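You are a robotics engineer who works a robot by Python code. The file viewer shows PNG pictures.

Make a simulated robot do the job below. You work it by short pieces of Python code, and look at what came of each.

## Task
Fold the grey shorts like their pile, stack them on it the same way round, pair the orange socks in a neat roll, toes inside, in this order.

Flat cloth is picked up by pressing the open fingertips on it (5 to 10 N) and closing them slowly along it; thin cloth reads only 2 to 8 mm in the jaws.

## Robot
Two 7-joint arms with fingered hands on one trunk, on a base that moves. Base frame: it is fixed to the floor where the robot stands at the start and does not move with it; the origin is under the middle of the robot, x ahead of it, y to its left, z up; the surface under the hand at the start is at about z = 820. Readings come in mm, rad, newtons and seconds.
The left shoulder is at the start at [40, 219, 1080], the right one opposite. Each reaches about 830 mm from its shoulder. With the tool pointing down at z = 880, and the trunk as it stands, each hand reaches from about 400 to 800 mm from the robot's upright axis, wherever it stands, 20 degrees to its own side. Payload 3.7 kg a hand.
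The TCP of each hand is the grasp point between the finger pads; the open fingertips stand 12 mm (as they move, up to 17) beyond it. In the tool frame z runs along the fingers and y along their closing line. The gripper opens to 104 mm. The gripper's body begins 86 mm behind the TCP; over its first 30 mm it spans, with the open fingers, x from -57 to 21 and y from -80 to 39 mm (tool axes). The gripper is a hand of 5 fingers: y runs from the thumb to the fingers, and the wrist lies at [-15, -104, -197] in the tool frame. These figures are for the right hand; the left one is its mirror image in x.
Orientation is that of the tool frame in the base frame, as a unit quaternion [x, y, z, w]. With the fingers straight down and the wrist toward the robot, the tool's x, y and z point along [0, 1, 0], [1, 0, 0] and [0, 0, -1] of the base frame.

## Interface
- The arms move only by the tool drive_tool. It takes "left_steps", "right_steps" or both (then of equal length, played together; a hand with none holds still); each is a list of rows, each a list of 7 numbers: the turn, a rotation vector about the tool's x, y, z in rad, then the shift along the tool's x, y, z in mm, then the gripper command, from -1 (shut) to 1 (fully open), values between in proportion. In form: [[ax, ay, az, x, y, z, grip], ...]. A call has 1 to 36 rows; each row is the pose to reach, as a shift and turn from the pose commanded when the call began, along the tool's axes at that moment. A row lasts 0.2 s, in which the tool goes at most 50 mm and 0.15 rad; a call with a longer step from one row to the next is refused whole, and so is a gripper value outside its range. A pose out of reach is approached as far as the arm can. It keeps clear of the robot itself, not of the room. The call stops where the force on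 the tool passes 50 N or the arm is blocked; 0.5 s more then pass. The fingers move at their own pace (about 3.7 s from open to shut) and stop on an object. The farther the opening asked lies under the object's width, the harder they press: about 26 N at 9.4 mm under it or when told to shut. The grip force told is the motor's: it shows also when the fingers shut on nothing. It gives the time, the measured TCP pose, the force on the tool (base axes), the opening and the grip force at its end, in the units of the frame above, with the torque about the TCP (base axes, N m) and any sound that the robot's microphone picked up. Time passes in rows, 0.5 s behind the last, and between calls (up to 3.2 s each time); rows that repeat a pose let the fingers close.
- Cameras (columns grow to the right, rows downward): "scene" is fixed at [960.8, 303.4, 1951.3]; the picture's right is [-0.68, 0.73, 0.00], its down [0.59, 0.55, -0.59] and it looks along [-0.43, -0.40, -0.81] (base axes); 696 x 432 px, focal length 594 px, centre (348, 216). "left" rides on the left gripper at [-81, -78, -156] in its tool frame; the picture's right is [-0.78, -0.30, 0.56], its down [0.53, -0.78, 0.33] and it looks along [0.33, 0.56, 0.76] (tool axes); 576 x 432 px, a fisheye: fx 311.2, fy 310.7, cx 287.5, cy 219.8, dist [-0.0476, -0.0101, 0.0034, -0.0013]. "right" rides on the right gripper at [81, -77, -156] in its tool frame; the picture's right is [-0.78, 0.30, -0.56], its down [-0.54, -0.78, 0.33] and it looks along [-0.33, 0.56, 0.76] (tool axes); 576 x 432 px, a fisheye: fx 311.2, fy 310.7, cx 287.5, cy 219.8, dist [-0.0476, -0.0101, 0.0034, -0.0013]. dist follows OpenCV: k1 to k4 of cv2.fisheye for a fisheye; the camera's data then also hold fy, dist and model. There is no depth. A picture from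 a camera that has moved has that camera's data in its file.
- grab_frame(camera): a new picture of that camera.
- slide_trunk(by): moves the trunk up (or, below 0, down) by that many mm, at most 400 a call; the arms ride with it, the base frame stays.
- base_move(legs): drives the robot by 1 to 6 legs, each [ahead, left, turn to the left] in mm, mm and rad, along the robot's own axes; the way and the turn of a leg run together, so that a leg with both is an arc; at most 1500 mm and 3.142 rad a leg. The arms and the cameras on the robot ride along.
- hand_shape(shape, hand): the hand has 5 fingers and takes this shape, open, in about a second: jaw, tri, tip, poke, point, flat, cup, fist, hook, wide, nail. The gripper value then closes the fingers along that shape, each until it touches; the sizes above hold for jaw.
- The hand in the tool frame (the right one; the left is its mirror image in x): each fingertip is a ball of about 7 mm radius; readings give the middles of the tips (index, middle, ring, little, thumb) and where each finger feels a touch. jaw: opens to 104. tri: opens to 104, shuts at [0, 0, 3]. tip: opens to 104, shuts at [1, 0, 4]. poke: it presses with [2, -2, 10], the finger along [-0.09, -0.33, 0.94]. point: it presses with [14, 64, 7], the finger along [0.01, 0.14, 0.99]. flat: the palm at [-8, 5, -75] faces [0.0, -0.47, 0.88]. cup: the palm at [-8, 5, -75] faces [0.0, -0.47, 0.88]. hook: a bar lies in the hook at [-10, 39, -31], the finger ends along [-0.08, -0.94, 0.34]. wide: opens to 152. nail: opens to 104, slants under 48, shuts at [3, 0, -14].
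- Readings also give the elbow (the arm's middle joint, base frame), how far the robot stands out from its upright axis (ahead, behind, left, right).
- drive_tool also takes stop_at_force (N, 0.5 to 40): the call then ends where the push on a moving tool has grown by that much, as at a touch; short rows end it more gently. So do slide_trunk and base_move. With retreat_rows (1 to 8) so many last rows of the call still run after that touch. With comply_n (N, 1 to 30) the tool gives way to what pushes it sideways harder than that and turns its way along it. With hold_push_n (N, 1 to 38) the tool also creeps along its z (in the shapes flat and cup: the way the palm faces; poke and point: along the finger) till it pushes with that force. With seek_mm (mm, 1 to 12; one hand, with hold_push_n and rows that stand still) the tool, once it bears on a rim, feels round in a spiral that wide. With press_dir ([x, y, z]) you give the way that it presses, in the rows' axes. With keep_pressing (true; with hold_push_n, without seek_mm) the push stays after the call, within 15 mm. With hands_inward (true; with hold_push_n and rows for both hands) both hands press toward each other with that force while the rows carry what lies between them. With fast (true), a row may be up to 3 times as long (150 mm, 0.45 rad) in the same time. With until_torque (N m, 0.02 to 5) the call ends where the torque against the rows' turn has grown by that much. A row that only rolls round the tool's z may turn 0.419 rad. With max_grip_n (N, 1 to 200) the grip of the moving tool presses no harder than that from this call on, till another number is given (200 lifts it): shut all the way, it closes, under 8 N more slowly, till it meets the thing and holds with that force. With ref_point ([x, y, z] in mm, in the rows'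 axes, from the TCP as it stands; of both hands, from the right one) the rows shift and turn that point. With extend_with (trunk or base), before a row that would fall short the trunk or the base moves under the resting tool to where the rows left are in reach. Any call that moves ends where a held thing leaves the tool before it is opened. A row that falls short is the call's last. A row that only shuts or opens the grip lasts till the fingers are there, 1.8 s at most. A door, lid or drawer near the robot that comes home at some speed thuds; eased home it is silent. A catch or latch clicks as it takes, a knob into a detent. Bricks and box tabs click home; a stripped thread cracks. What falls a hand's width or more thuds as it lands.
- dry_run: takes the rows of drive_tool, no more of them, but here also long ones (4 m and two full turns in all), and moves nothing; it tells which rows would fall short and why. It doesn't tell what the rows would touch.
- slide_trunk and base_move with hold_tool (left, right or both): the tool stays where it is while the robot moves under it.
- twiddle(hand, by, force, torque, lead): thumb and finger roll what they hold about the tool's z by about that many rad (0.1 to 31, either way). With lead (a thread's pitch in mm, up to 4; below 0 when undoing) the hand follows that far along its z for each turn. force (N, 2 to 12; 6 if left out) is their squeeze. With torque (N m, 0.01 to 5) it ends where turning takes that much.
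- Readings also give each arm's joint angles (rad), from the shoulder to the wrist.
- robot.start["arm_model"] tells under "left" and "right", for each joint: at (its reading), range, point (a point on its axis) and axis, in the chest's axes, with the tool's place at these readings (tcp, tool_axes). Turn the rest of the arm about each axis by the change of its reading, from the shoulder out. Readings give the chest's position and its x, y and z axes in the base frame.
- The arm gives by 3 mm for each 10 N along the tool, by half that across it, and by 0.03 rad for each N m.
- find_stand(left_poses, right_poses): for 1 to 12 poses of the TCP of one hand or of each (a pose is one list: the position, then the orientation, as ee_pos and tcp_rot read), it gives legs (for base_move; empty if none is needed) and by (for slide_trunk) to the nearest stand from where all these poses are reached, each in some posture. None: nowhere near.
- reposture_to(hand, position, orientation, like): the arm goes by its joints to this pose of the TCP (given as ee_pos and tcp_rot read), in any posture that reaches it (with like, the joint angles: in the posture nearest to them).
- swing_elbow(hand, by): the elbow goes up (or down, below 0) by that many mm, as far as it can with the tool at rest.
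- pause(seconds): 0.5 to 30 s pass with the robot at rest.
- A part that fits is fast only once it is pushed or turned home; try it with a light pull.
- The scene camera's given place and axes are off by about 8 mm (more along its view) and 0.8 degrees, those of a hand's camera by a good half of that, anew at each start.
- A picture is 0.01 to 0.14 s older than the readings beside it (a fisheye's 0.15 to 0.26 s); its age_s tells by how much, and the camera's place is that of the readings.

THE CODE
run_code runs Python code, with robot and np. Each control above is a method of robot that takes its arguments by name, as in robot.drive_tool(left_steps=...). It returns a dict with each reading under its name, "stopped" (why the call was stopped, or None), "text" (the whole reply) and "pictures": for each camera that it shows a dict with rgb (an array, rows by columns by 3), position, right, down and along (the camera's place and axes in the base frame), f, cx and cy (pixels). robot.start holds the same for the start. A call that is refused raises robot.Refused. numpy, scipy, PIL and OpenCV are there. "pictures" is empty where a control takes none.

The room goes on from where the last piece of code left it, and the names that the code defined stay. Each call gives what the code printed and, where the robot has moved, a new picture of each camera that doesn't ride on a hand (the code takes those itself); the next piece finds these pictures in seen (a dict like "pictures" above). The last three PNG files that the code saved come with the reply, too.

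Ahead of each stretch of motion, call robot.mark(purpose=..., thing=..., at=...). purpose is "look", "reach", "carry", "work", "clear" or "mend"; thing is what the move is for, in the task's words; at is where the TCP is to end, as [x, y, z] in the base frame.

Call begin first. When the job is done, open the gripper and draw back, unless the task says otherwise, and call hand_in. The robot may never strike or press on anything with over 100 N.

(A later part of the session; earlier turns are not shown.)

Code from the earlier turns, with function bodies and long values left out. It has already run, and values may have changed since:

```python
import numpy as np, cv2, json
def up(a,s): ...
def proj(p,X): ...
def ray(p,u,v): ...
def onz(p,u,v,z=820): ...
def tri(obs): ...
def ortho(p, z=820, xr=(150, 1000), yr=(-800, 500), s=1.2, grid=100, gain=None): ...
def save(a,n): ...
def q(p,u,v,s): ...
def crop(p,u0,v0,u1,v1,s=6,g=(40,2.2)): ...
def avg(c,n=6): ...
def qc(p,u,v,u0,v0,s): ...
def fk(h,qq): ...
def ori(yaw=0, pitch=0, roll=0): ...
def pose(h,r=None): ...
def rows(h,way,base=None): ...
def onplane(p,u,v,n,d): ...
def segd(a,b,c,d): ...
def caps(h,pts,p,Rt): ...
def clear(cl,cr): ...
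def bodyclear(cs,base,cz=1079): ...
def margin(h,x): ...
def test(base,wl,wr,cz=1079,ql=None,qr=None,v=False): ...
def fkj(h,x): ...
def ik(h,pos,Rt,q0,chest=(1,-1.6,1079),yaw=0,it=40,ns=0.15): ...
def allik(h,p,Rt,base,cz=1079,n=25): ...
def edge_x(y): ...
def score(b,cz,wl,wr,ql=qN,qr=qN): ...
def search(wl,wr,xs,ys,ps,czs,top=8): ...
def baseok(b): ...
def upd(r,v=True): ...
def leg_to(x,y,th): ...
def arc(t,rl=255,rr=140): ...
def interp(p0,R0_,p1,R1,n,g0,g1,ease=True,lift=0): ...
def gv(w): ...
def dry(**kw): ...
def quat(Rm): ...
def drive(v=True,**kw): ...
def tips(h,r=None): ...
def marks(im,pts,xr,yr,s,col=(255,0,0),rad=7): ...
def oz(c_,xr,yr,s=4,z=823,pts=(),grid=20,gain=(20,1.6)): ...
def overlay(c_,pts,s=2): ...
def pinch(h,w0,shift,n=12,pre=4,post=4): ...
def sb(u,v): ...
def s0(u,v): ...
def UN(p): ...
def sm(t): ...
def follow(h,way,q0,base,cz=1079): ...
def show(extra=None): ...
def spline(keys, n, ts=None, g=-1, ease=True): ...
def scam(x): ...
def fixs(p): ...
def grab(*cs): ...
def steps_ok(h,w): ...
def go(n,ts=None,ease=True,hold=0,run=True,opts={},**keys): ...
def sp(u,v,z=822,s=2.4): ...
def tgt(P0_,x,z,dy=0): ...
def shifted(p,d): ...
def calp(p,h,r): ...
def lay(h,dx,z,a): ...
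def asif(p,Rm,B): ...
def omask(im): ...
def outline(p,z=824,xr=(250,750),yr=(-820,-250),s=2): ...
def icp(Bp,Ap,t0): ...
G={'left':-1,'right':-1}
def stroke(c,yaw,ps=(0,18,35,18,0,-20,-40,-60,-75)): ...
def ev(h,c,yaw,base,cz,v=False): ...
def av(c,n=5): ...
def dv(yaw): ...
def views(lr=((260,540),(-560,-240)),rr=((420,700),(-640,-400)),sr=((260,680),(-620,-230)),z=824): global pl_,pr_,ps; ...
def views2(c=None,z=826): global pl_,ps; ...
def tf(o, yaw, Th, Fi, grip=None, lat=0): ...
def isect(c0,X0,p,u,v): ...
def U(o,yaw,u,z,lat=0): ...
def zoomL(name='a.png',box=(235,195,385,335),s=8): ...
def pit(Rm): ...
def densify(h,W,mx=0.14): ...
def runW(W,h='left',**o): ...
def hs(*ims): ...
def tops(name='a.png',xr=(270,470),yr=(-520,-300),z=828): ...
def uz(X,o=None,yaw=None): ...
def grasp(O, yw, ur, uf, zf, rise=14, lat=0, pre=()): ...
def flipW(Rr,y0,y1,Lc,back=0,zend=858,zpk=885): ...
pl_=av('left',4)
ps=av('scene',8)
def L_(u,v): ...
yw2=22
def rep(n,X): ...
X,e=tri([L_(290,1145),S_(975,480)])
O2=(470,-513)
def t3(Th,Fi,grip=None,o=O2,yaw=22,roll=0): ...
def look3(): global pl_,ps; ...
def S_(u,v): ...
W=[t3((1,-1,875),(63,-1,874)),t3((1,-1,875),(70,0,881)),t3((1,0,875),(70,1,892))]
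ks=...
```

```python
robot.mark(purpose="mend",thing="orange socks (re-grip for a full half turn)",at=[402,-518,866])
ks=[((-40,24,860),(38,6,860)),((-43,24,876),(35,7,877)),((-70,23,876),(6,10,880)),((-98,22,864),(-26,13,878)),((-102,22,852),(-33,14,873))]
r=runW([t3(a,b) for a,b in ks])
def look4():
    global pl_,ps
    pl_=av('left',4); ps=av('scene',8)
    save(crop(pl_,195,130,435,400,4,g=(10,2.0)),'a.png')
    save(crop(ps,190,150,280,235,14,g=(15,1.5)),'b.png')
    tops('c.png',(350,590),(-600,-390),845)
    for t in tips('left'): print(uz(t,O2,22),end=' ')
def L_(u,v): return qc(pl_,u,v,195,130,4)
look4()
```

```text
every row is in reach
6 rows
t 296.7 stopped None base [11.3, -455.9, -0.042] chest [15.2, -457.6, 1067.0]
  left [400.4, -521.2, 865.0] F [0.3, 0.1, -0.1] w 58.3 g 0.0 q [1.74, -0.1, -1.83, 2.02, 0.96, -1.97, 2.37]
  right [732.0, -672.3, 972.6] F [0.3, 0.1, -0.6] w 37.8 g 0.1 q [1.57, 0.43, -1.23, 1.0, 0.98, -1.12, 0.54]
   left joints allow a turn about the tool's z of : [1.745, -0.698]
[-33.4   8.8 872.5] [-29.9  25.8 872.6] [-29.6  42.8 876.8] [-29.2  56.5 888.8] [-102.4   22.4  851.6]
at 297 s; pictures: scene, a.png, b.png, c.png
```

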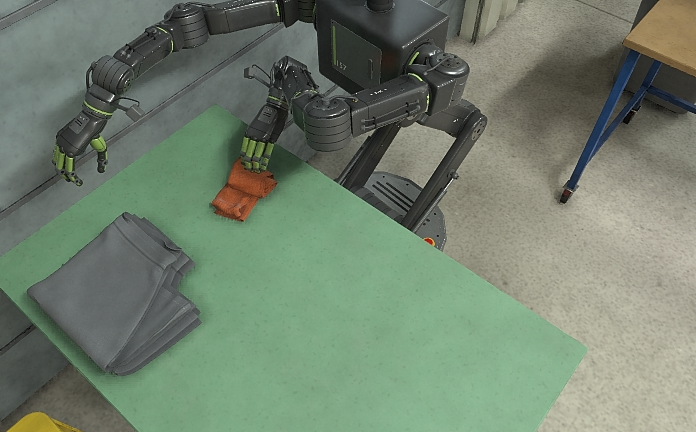

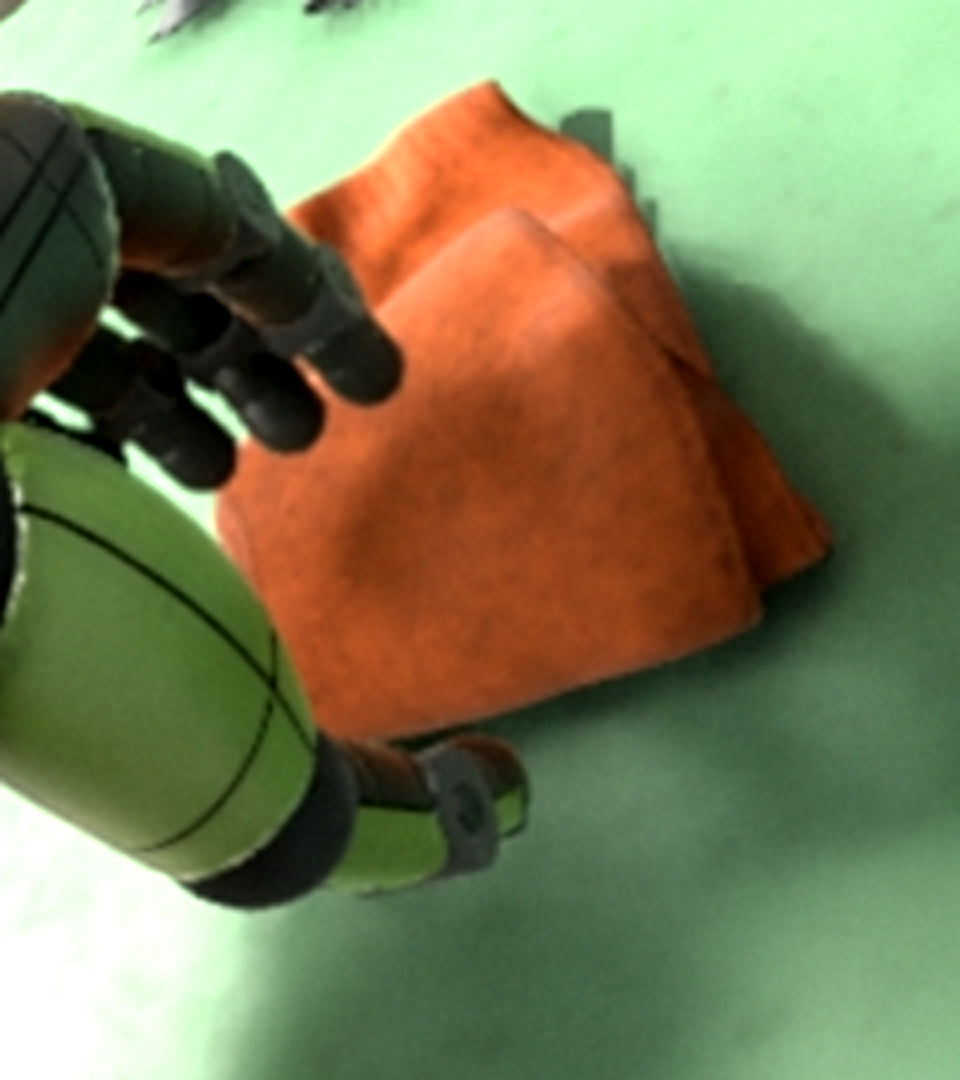

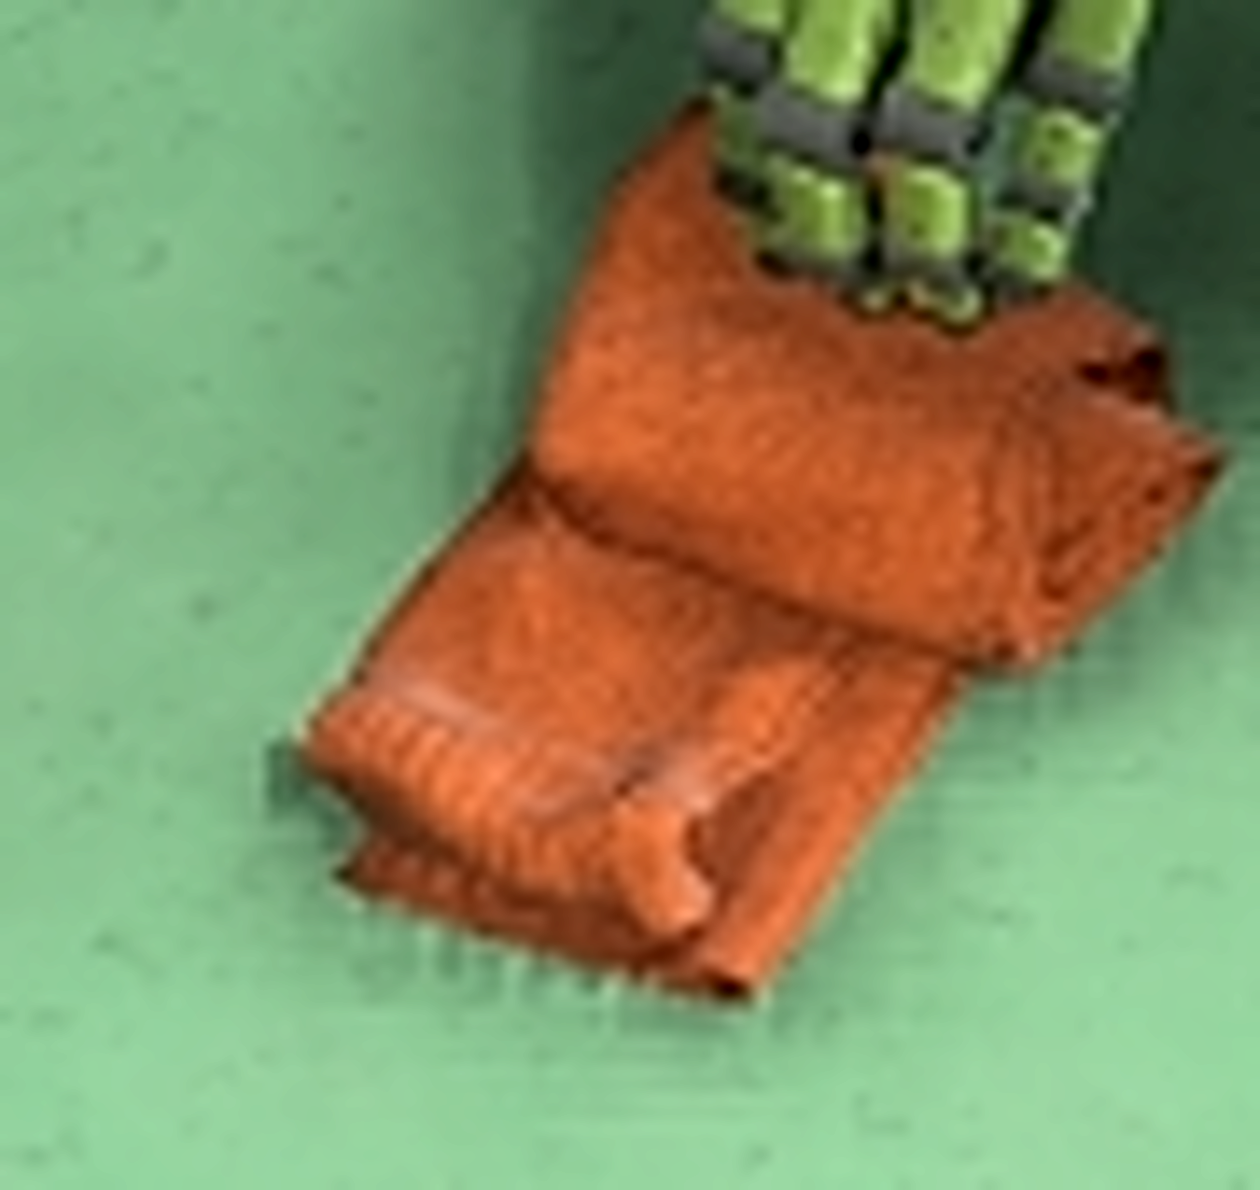

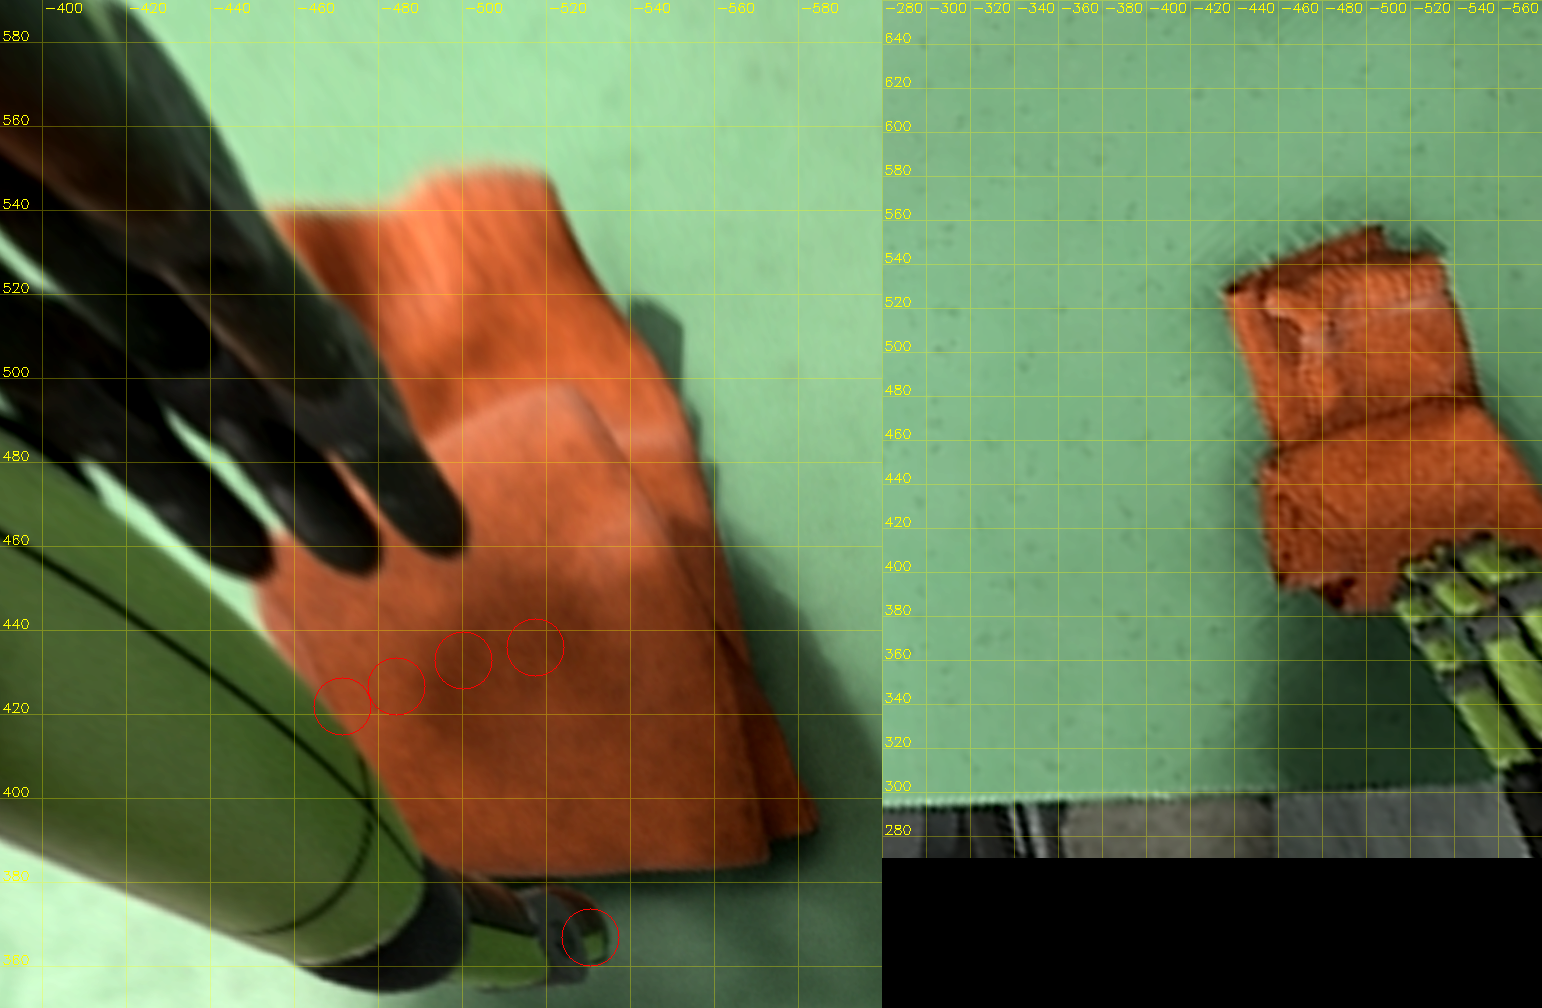

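```python
robot.mark(purpose="reach",thing="orange socks (rear of the roll)",at=[417,-515,844])
ks=[((-101,22,838),(-35,15,861)),((-98,22,829),(-36,15,851)),((-86,21,829),(-36,15,849)),((-74,20,830),(-37,16,847)),((-66,20,832),(-38,17,846)),((-61,19,834),(-39,17,845)),((-61,19,834),(-39,17,845))]
W=[t3(a,b) for a,b in ks]
for w in W: print(w[0].round(0),np.round(w[2],2))
r=runW(W,max_grip_n=8)
look4()
```

```text
[ 399. -522.  853.] 0.08
[ 400. -521.  843.] 0.0
[ 405. -520.  842.] -0.23
[ 410. -518.  842.] -0.48
[ 413. -516.  842.] -0.66
[ 415. -516.  843.] -0.79
[ 415. -516.  843.] -0.79
every row is in reach
12 rows
t 299.5 stopped None base [11.3, -455.9, -0.042] chest [14.9, -457.6, 1066.5]
  left [414.8, -516.2, 843.0] F [0.0, 0.0, 0.7] w 16.5 g 8.1 q [1.73, -0.2, -2.01, 1.97, 0.87, -2.02, 2.5]
  right [731.8, -672.3, 972.8] F [0.1, 0.3, -0.3] w 37.8 g 0.1 q [1.57, 0.43, -1.23, 1.0, 0.98, -1.12, 0.54]
   left joints allow a turn about the tool's z of : [2.094, -0.524]
[-40.9  10.7 846.5] [-37.3  28.3 846.6] [-40.   45.3 847.5] [-42.6  59.7 859.3] [-60.7  18.1 837.5]
at 300 s; pictures: scene, a.png, b.png, c.png
```

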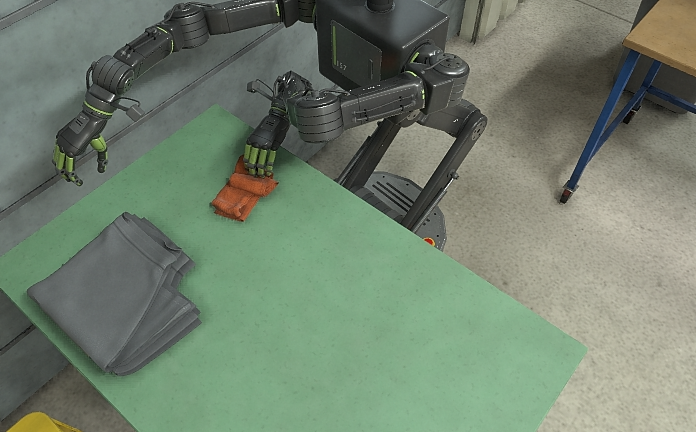

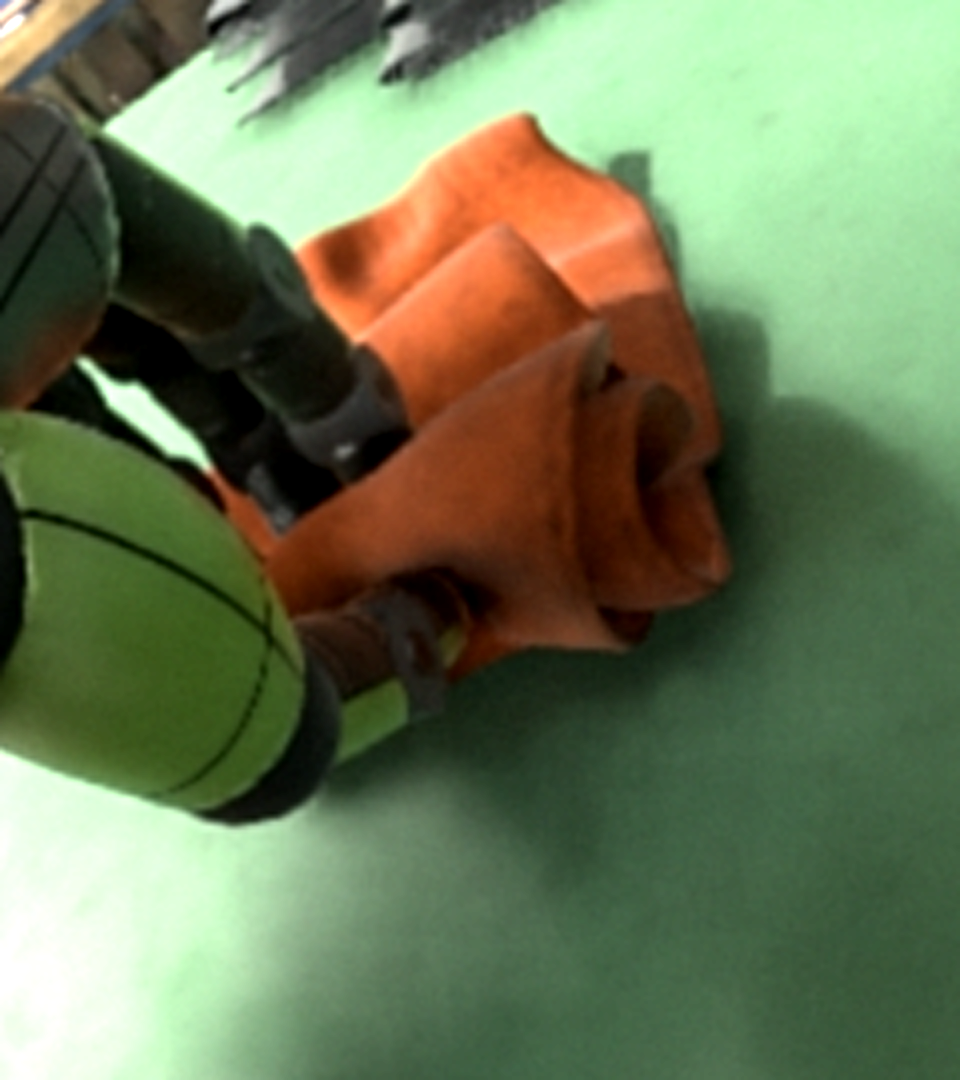

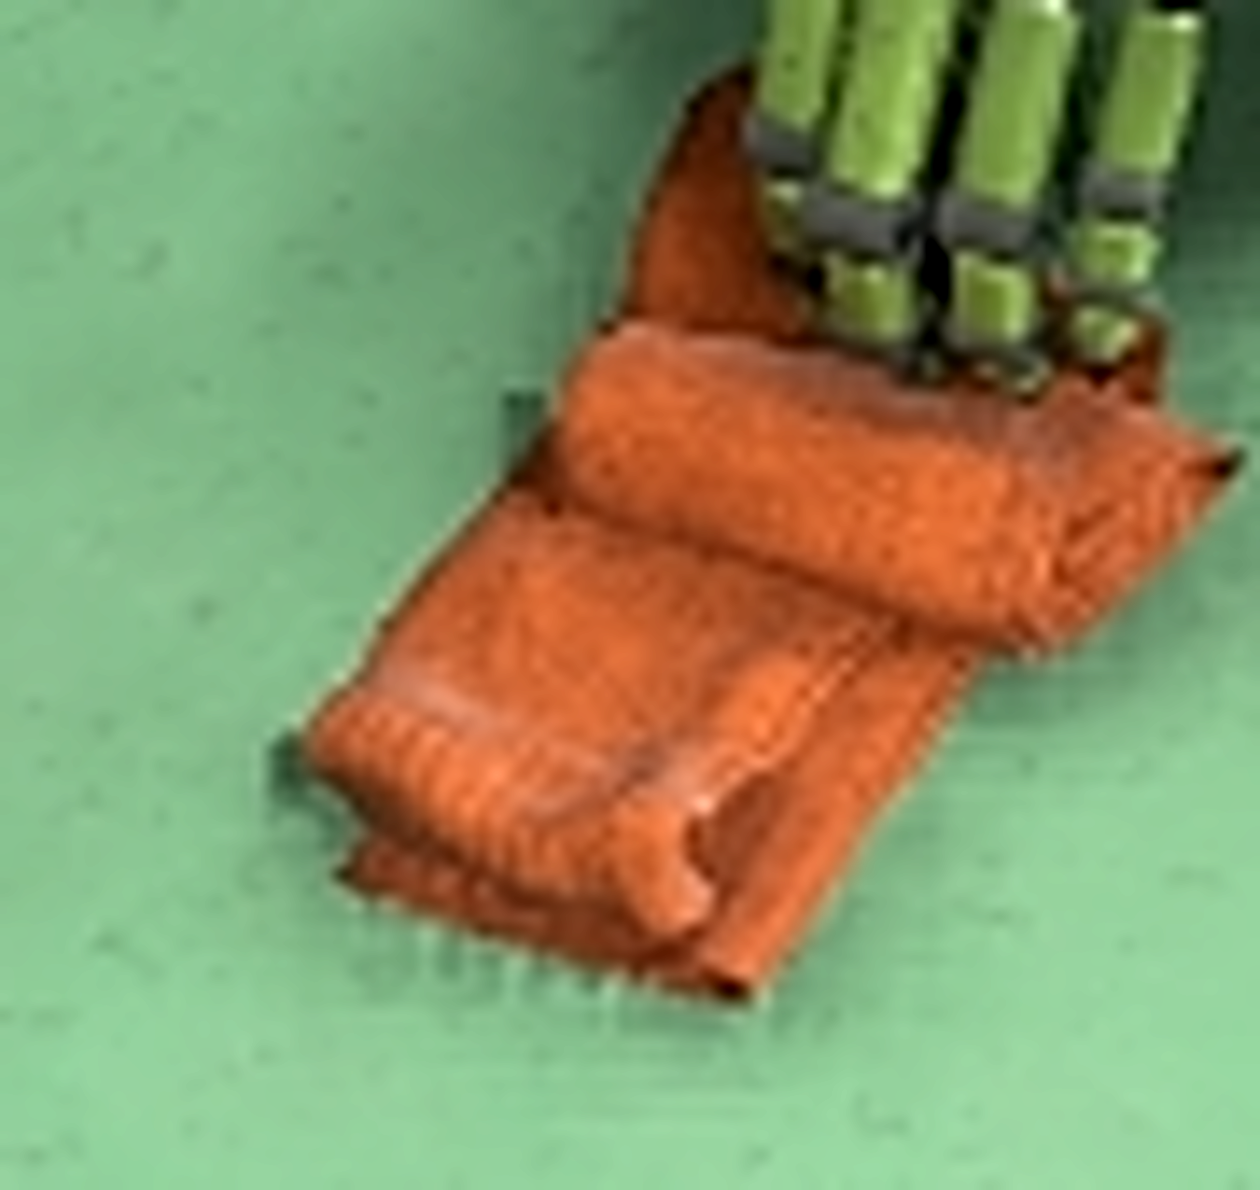

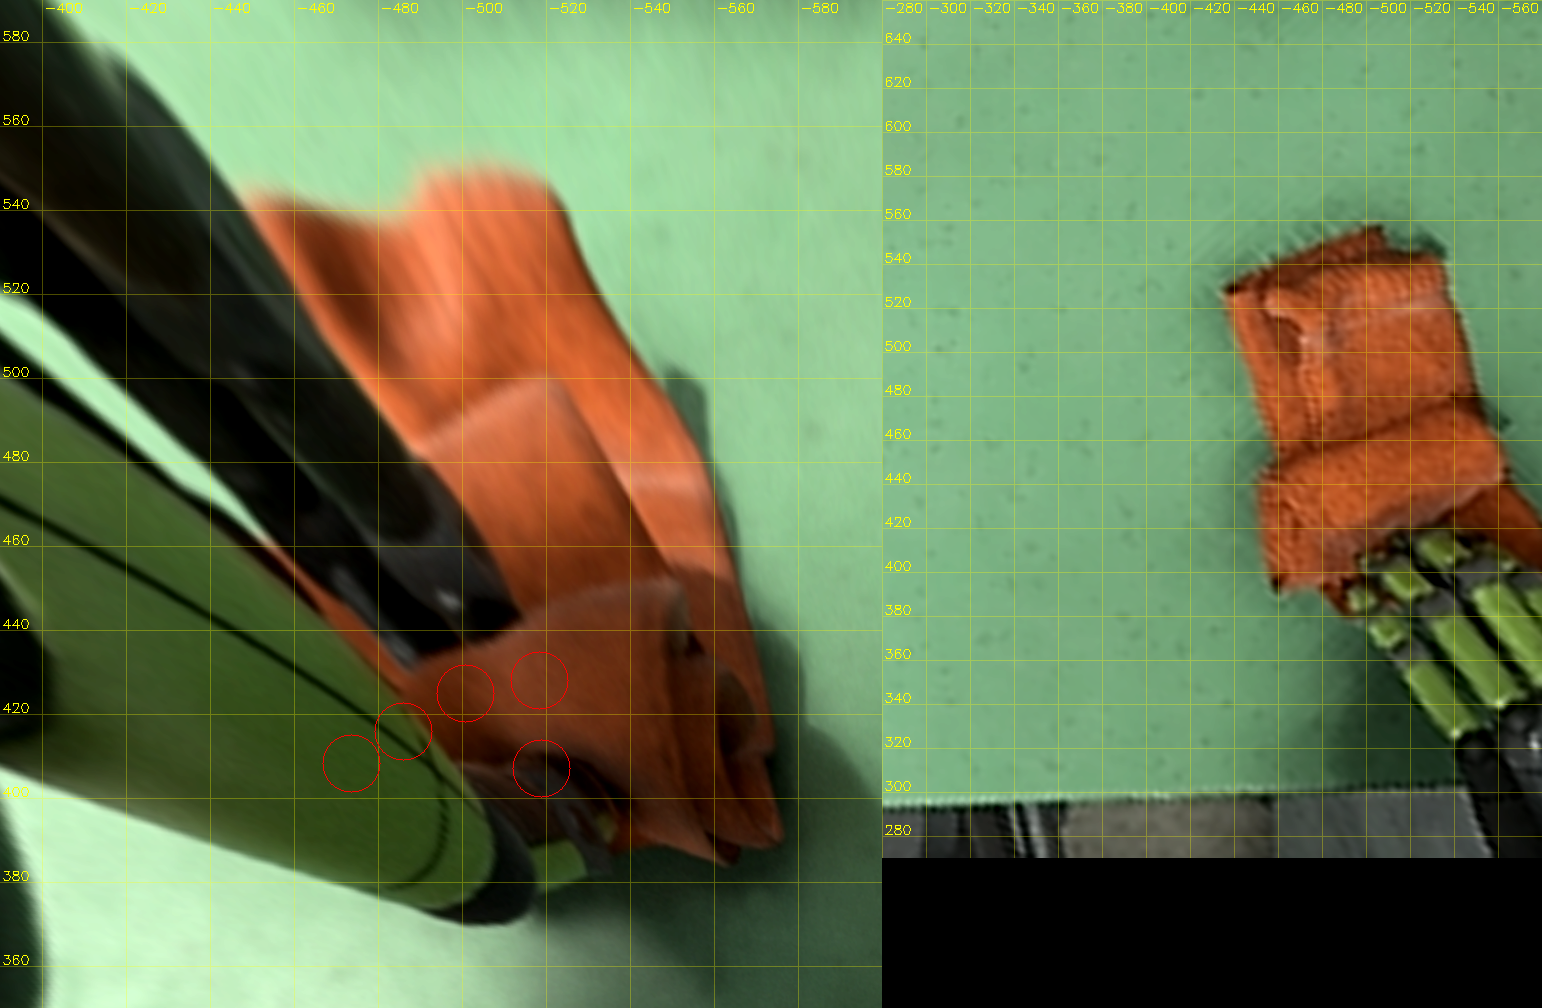

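```python
robot.mark(purpose="work",thing="orange socks (last half turn)",at=[446,-503,890])
g=G['left']
K=lambda u,l,z,p,y=16,gg=None:(U(O2,22,u,z,l),ori(y,p,0),g if gg is None else gg)
r=go(12,left=[K(-47,18,865,2),K(-36,18,884,-24),K(-18,18,891,-45)])
look4()
```

```text
every row is in reach
t 302.6 stopped None base [11.3, -455.9, -0.042] chest [16.0, -456.9, 1066.5]
  left [446.4, -502.3, 890.5] F [-0.1, 0.0, -0.5] w 7.0 g 0.4 q [1.59, 0.22, -1.47, 1.38, 1.7, -1.68, 1.5]
  right [731.8, -672.2, 972.8] F [0.3, -0.1, -0.5] w 37.8 g 0.1 q [1.57, 0.43, -1.23, 1.0, 0.98, -1.12, 0.54]
   left joints allow a turn about the tool's z of : [2.443, -1.047]
[-13.8  12.  880.5] [-11.4  28.8 880.6] [-10.6  46.3 887.4] [ -0.5  59.  893.9] [-29.   20.  897.7]
at 303 s; pictures: scene, a.png, b.png, c.png
```

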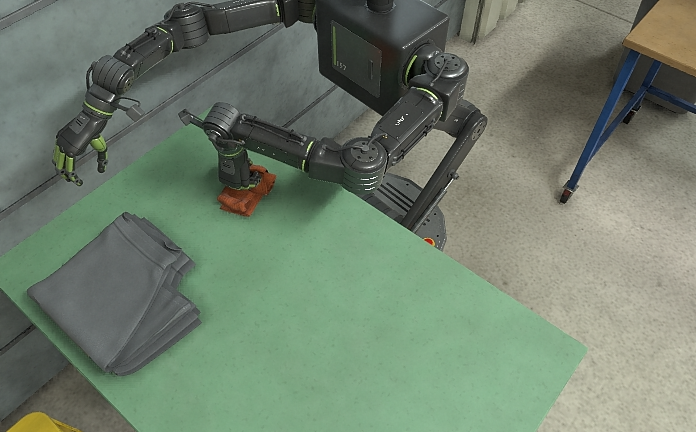

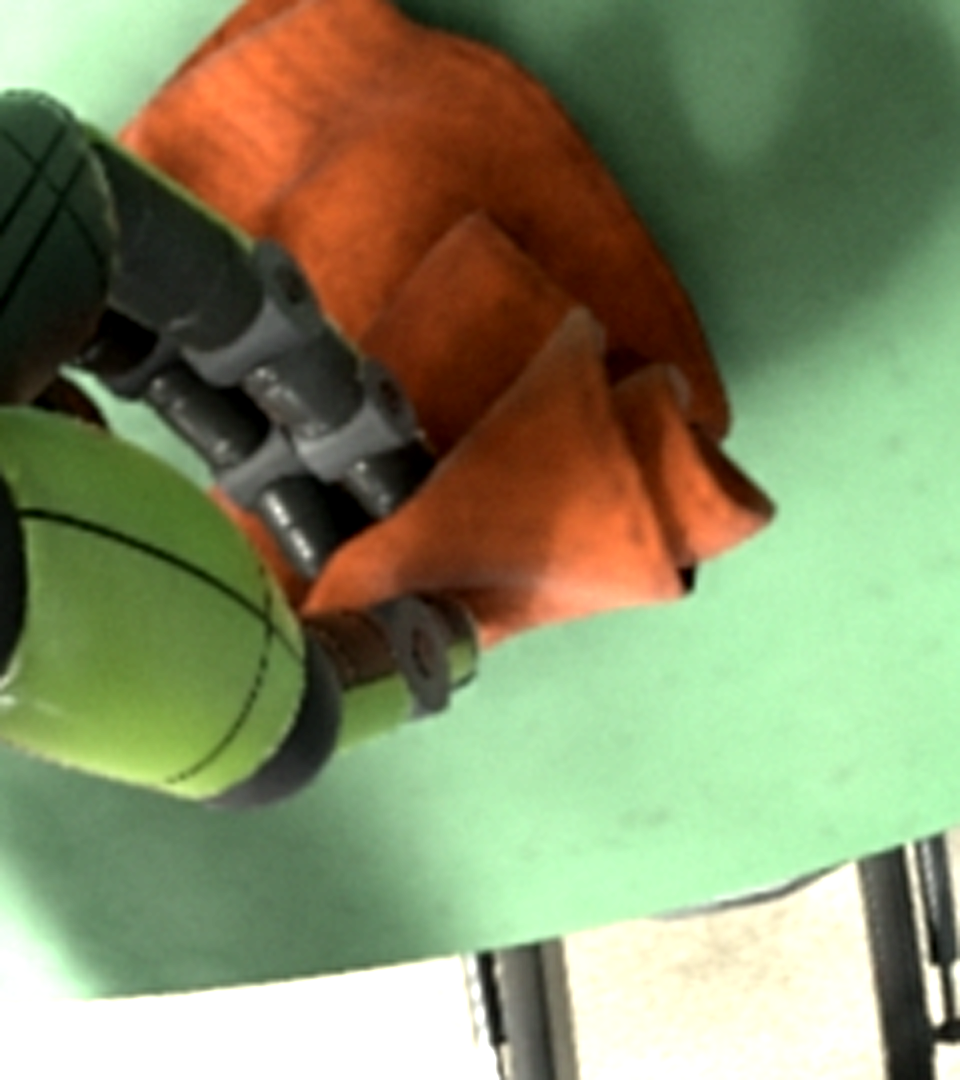

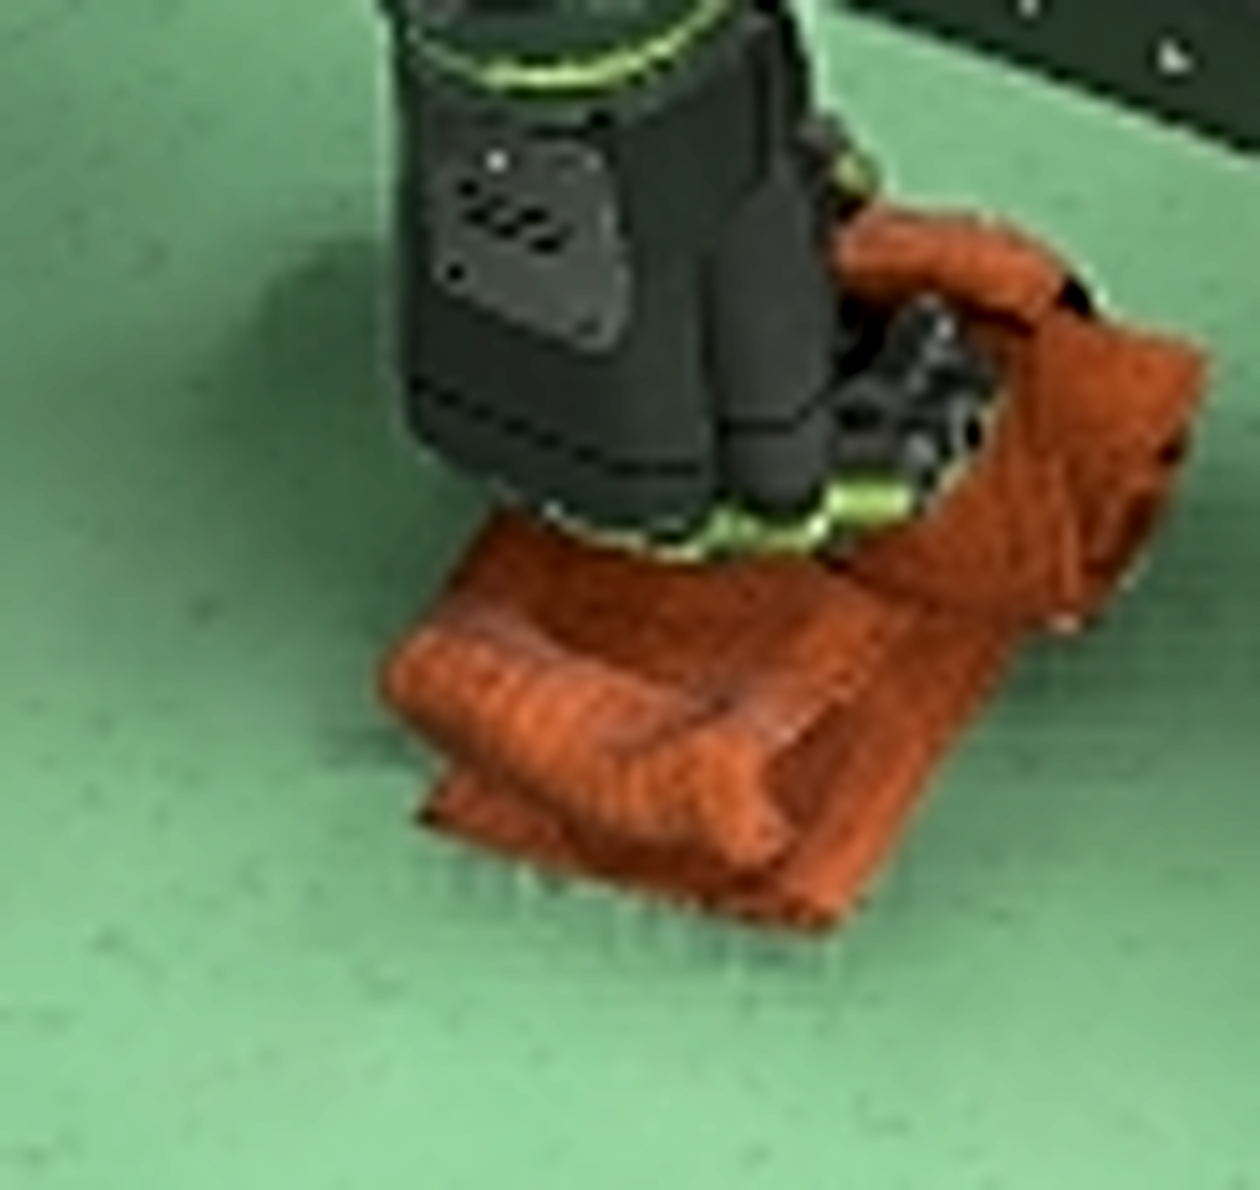

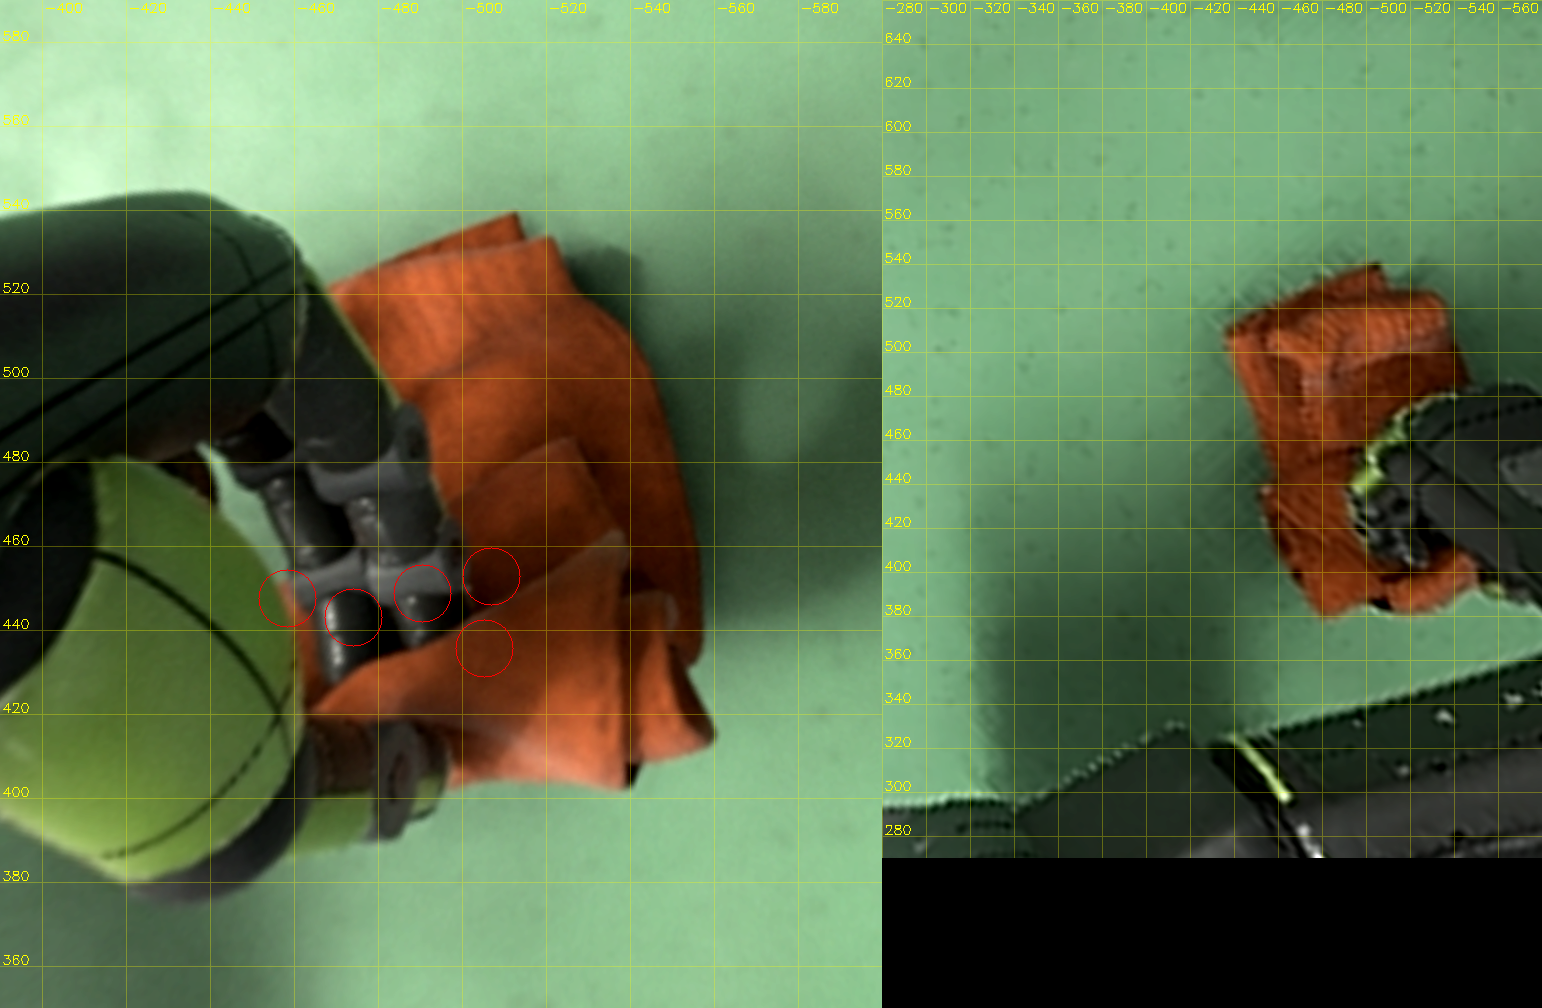

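```python
robot.mark(purpose="work",thing="orange socks (last half turn)",at=[535,-467,859])
g=-1.0
r=go(14,left=[K(4,18,893,-52,17,-1.0),K(34,18,886,-56,18,-1.0),K(60,18,873,-58,18,-1.0),K(77,18,859,-58,18,-1.0)])
def look5():
    global pl_,ps
    pl_=av('left',4); ps=av('scene',8)
    save(crop(pl_,195,130,435,400,4,g=(10,2.0)),'a.png')
    save(crop(ps,190,155,280,240,14,g=(15,1.5)),'b.png')
    tops('c.png',(400,640),(-580,-370),845)
    for t in tips('left'): print(uz(t,O2,22),end=' ')
def S_(u,v): return qc(ps,u,v,190,155,14)
look5()
```

```text
every row is in reach
t 306.0 stopped None base [11.3, -455.9, -0.042] chest [16.3, -457.1, 1066.5]
  left [535.4, -468.7, 858.6] F [-0.6, -0.3, -0.1] w 1.1 g 8.3 q [1.52, -0.01, -1.46, 0.52, 1.73, -1.81, 0.92]
  right [731.9, -672.3, 972.8] F [0.2, -0.2, -0.5] w 37.8 g 0.0 q [1.57, 0.43, -1.23, 1.0, 0.98, -1.12, 0.54]
   left joints allow a turn about the tool's z of : [1.396, -0.175]
[ 77.6  10.1 848.7] [ 78.7  27.7 848.9] [ 80.6  43.2 856.8] [ 92.1  57.7 861.5] [ 69.9  16.5 864.2]
at 306 s; pictures: scene, a.png, b.png, c.png
```

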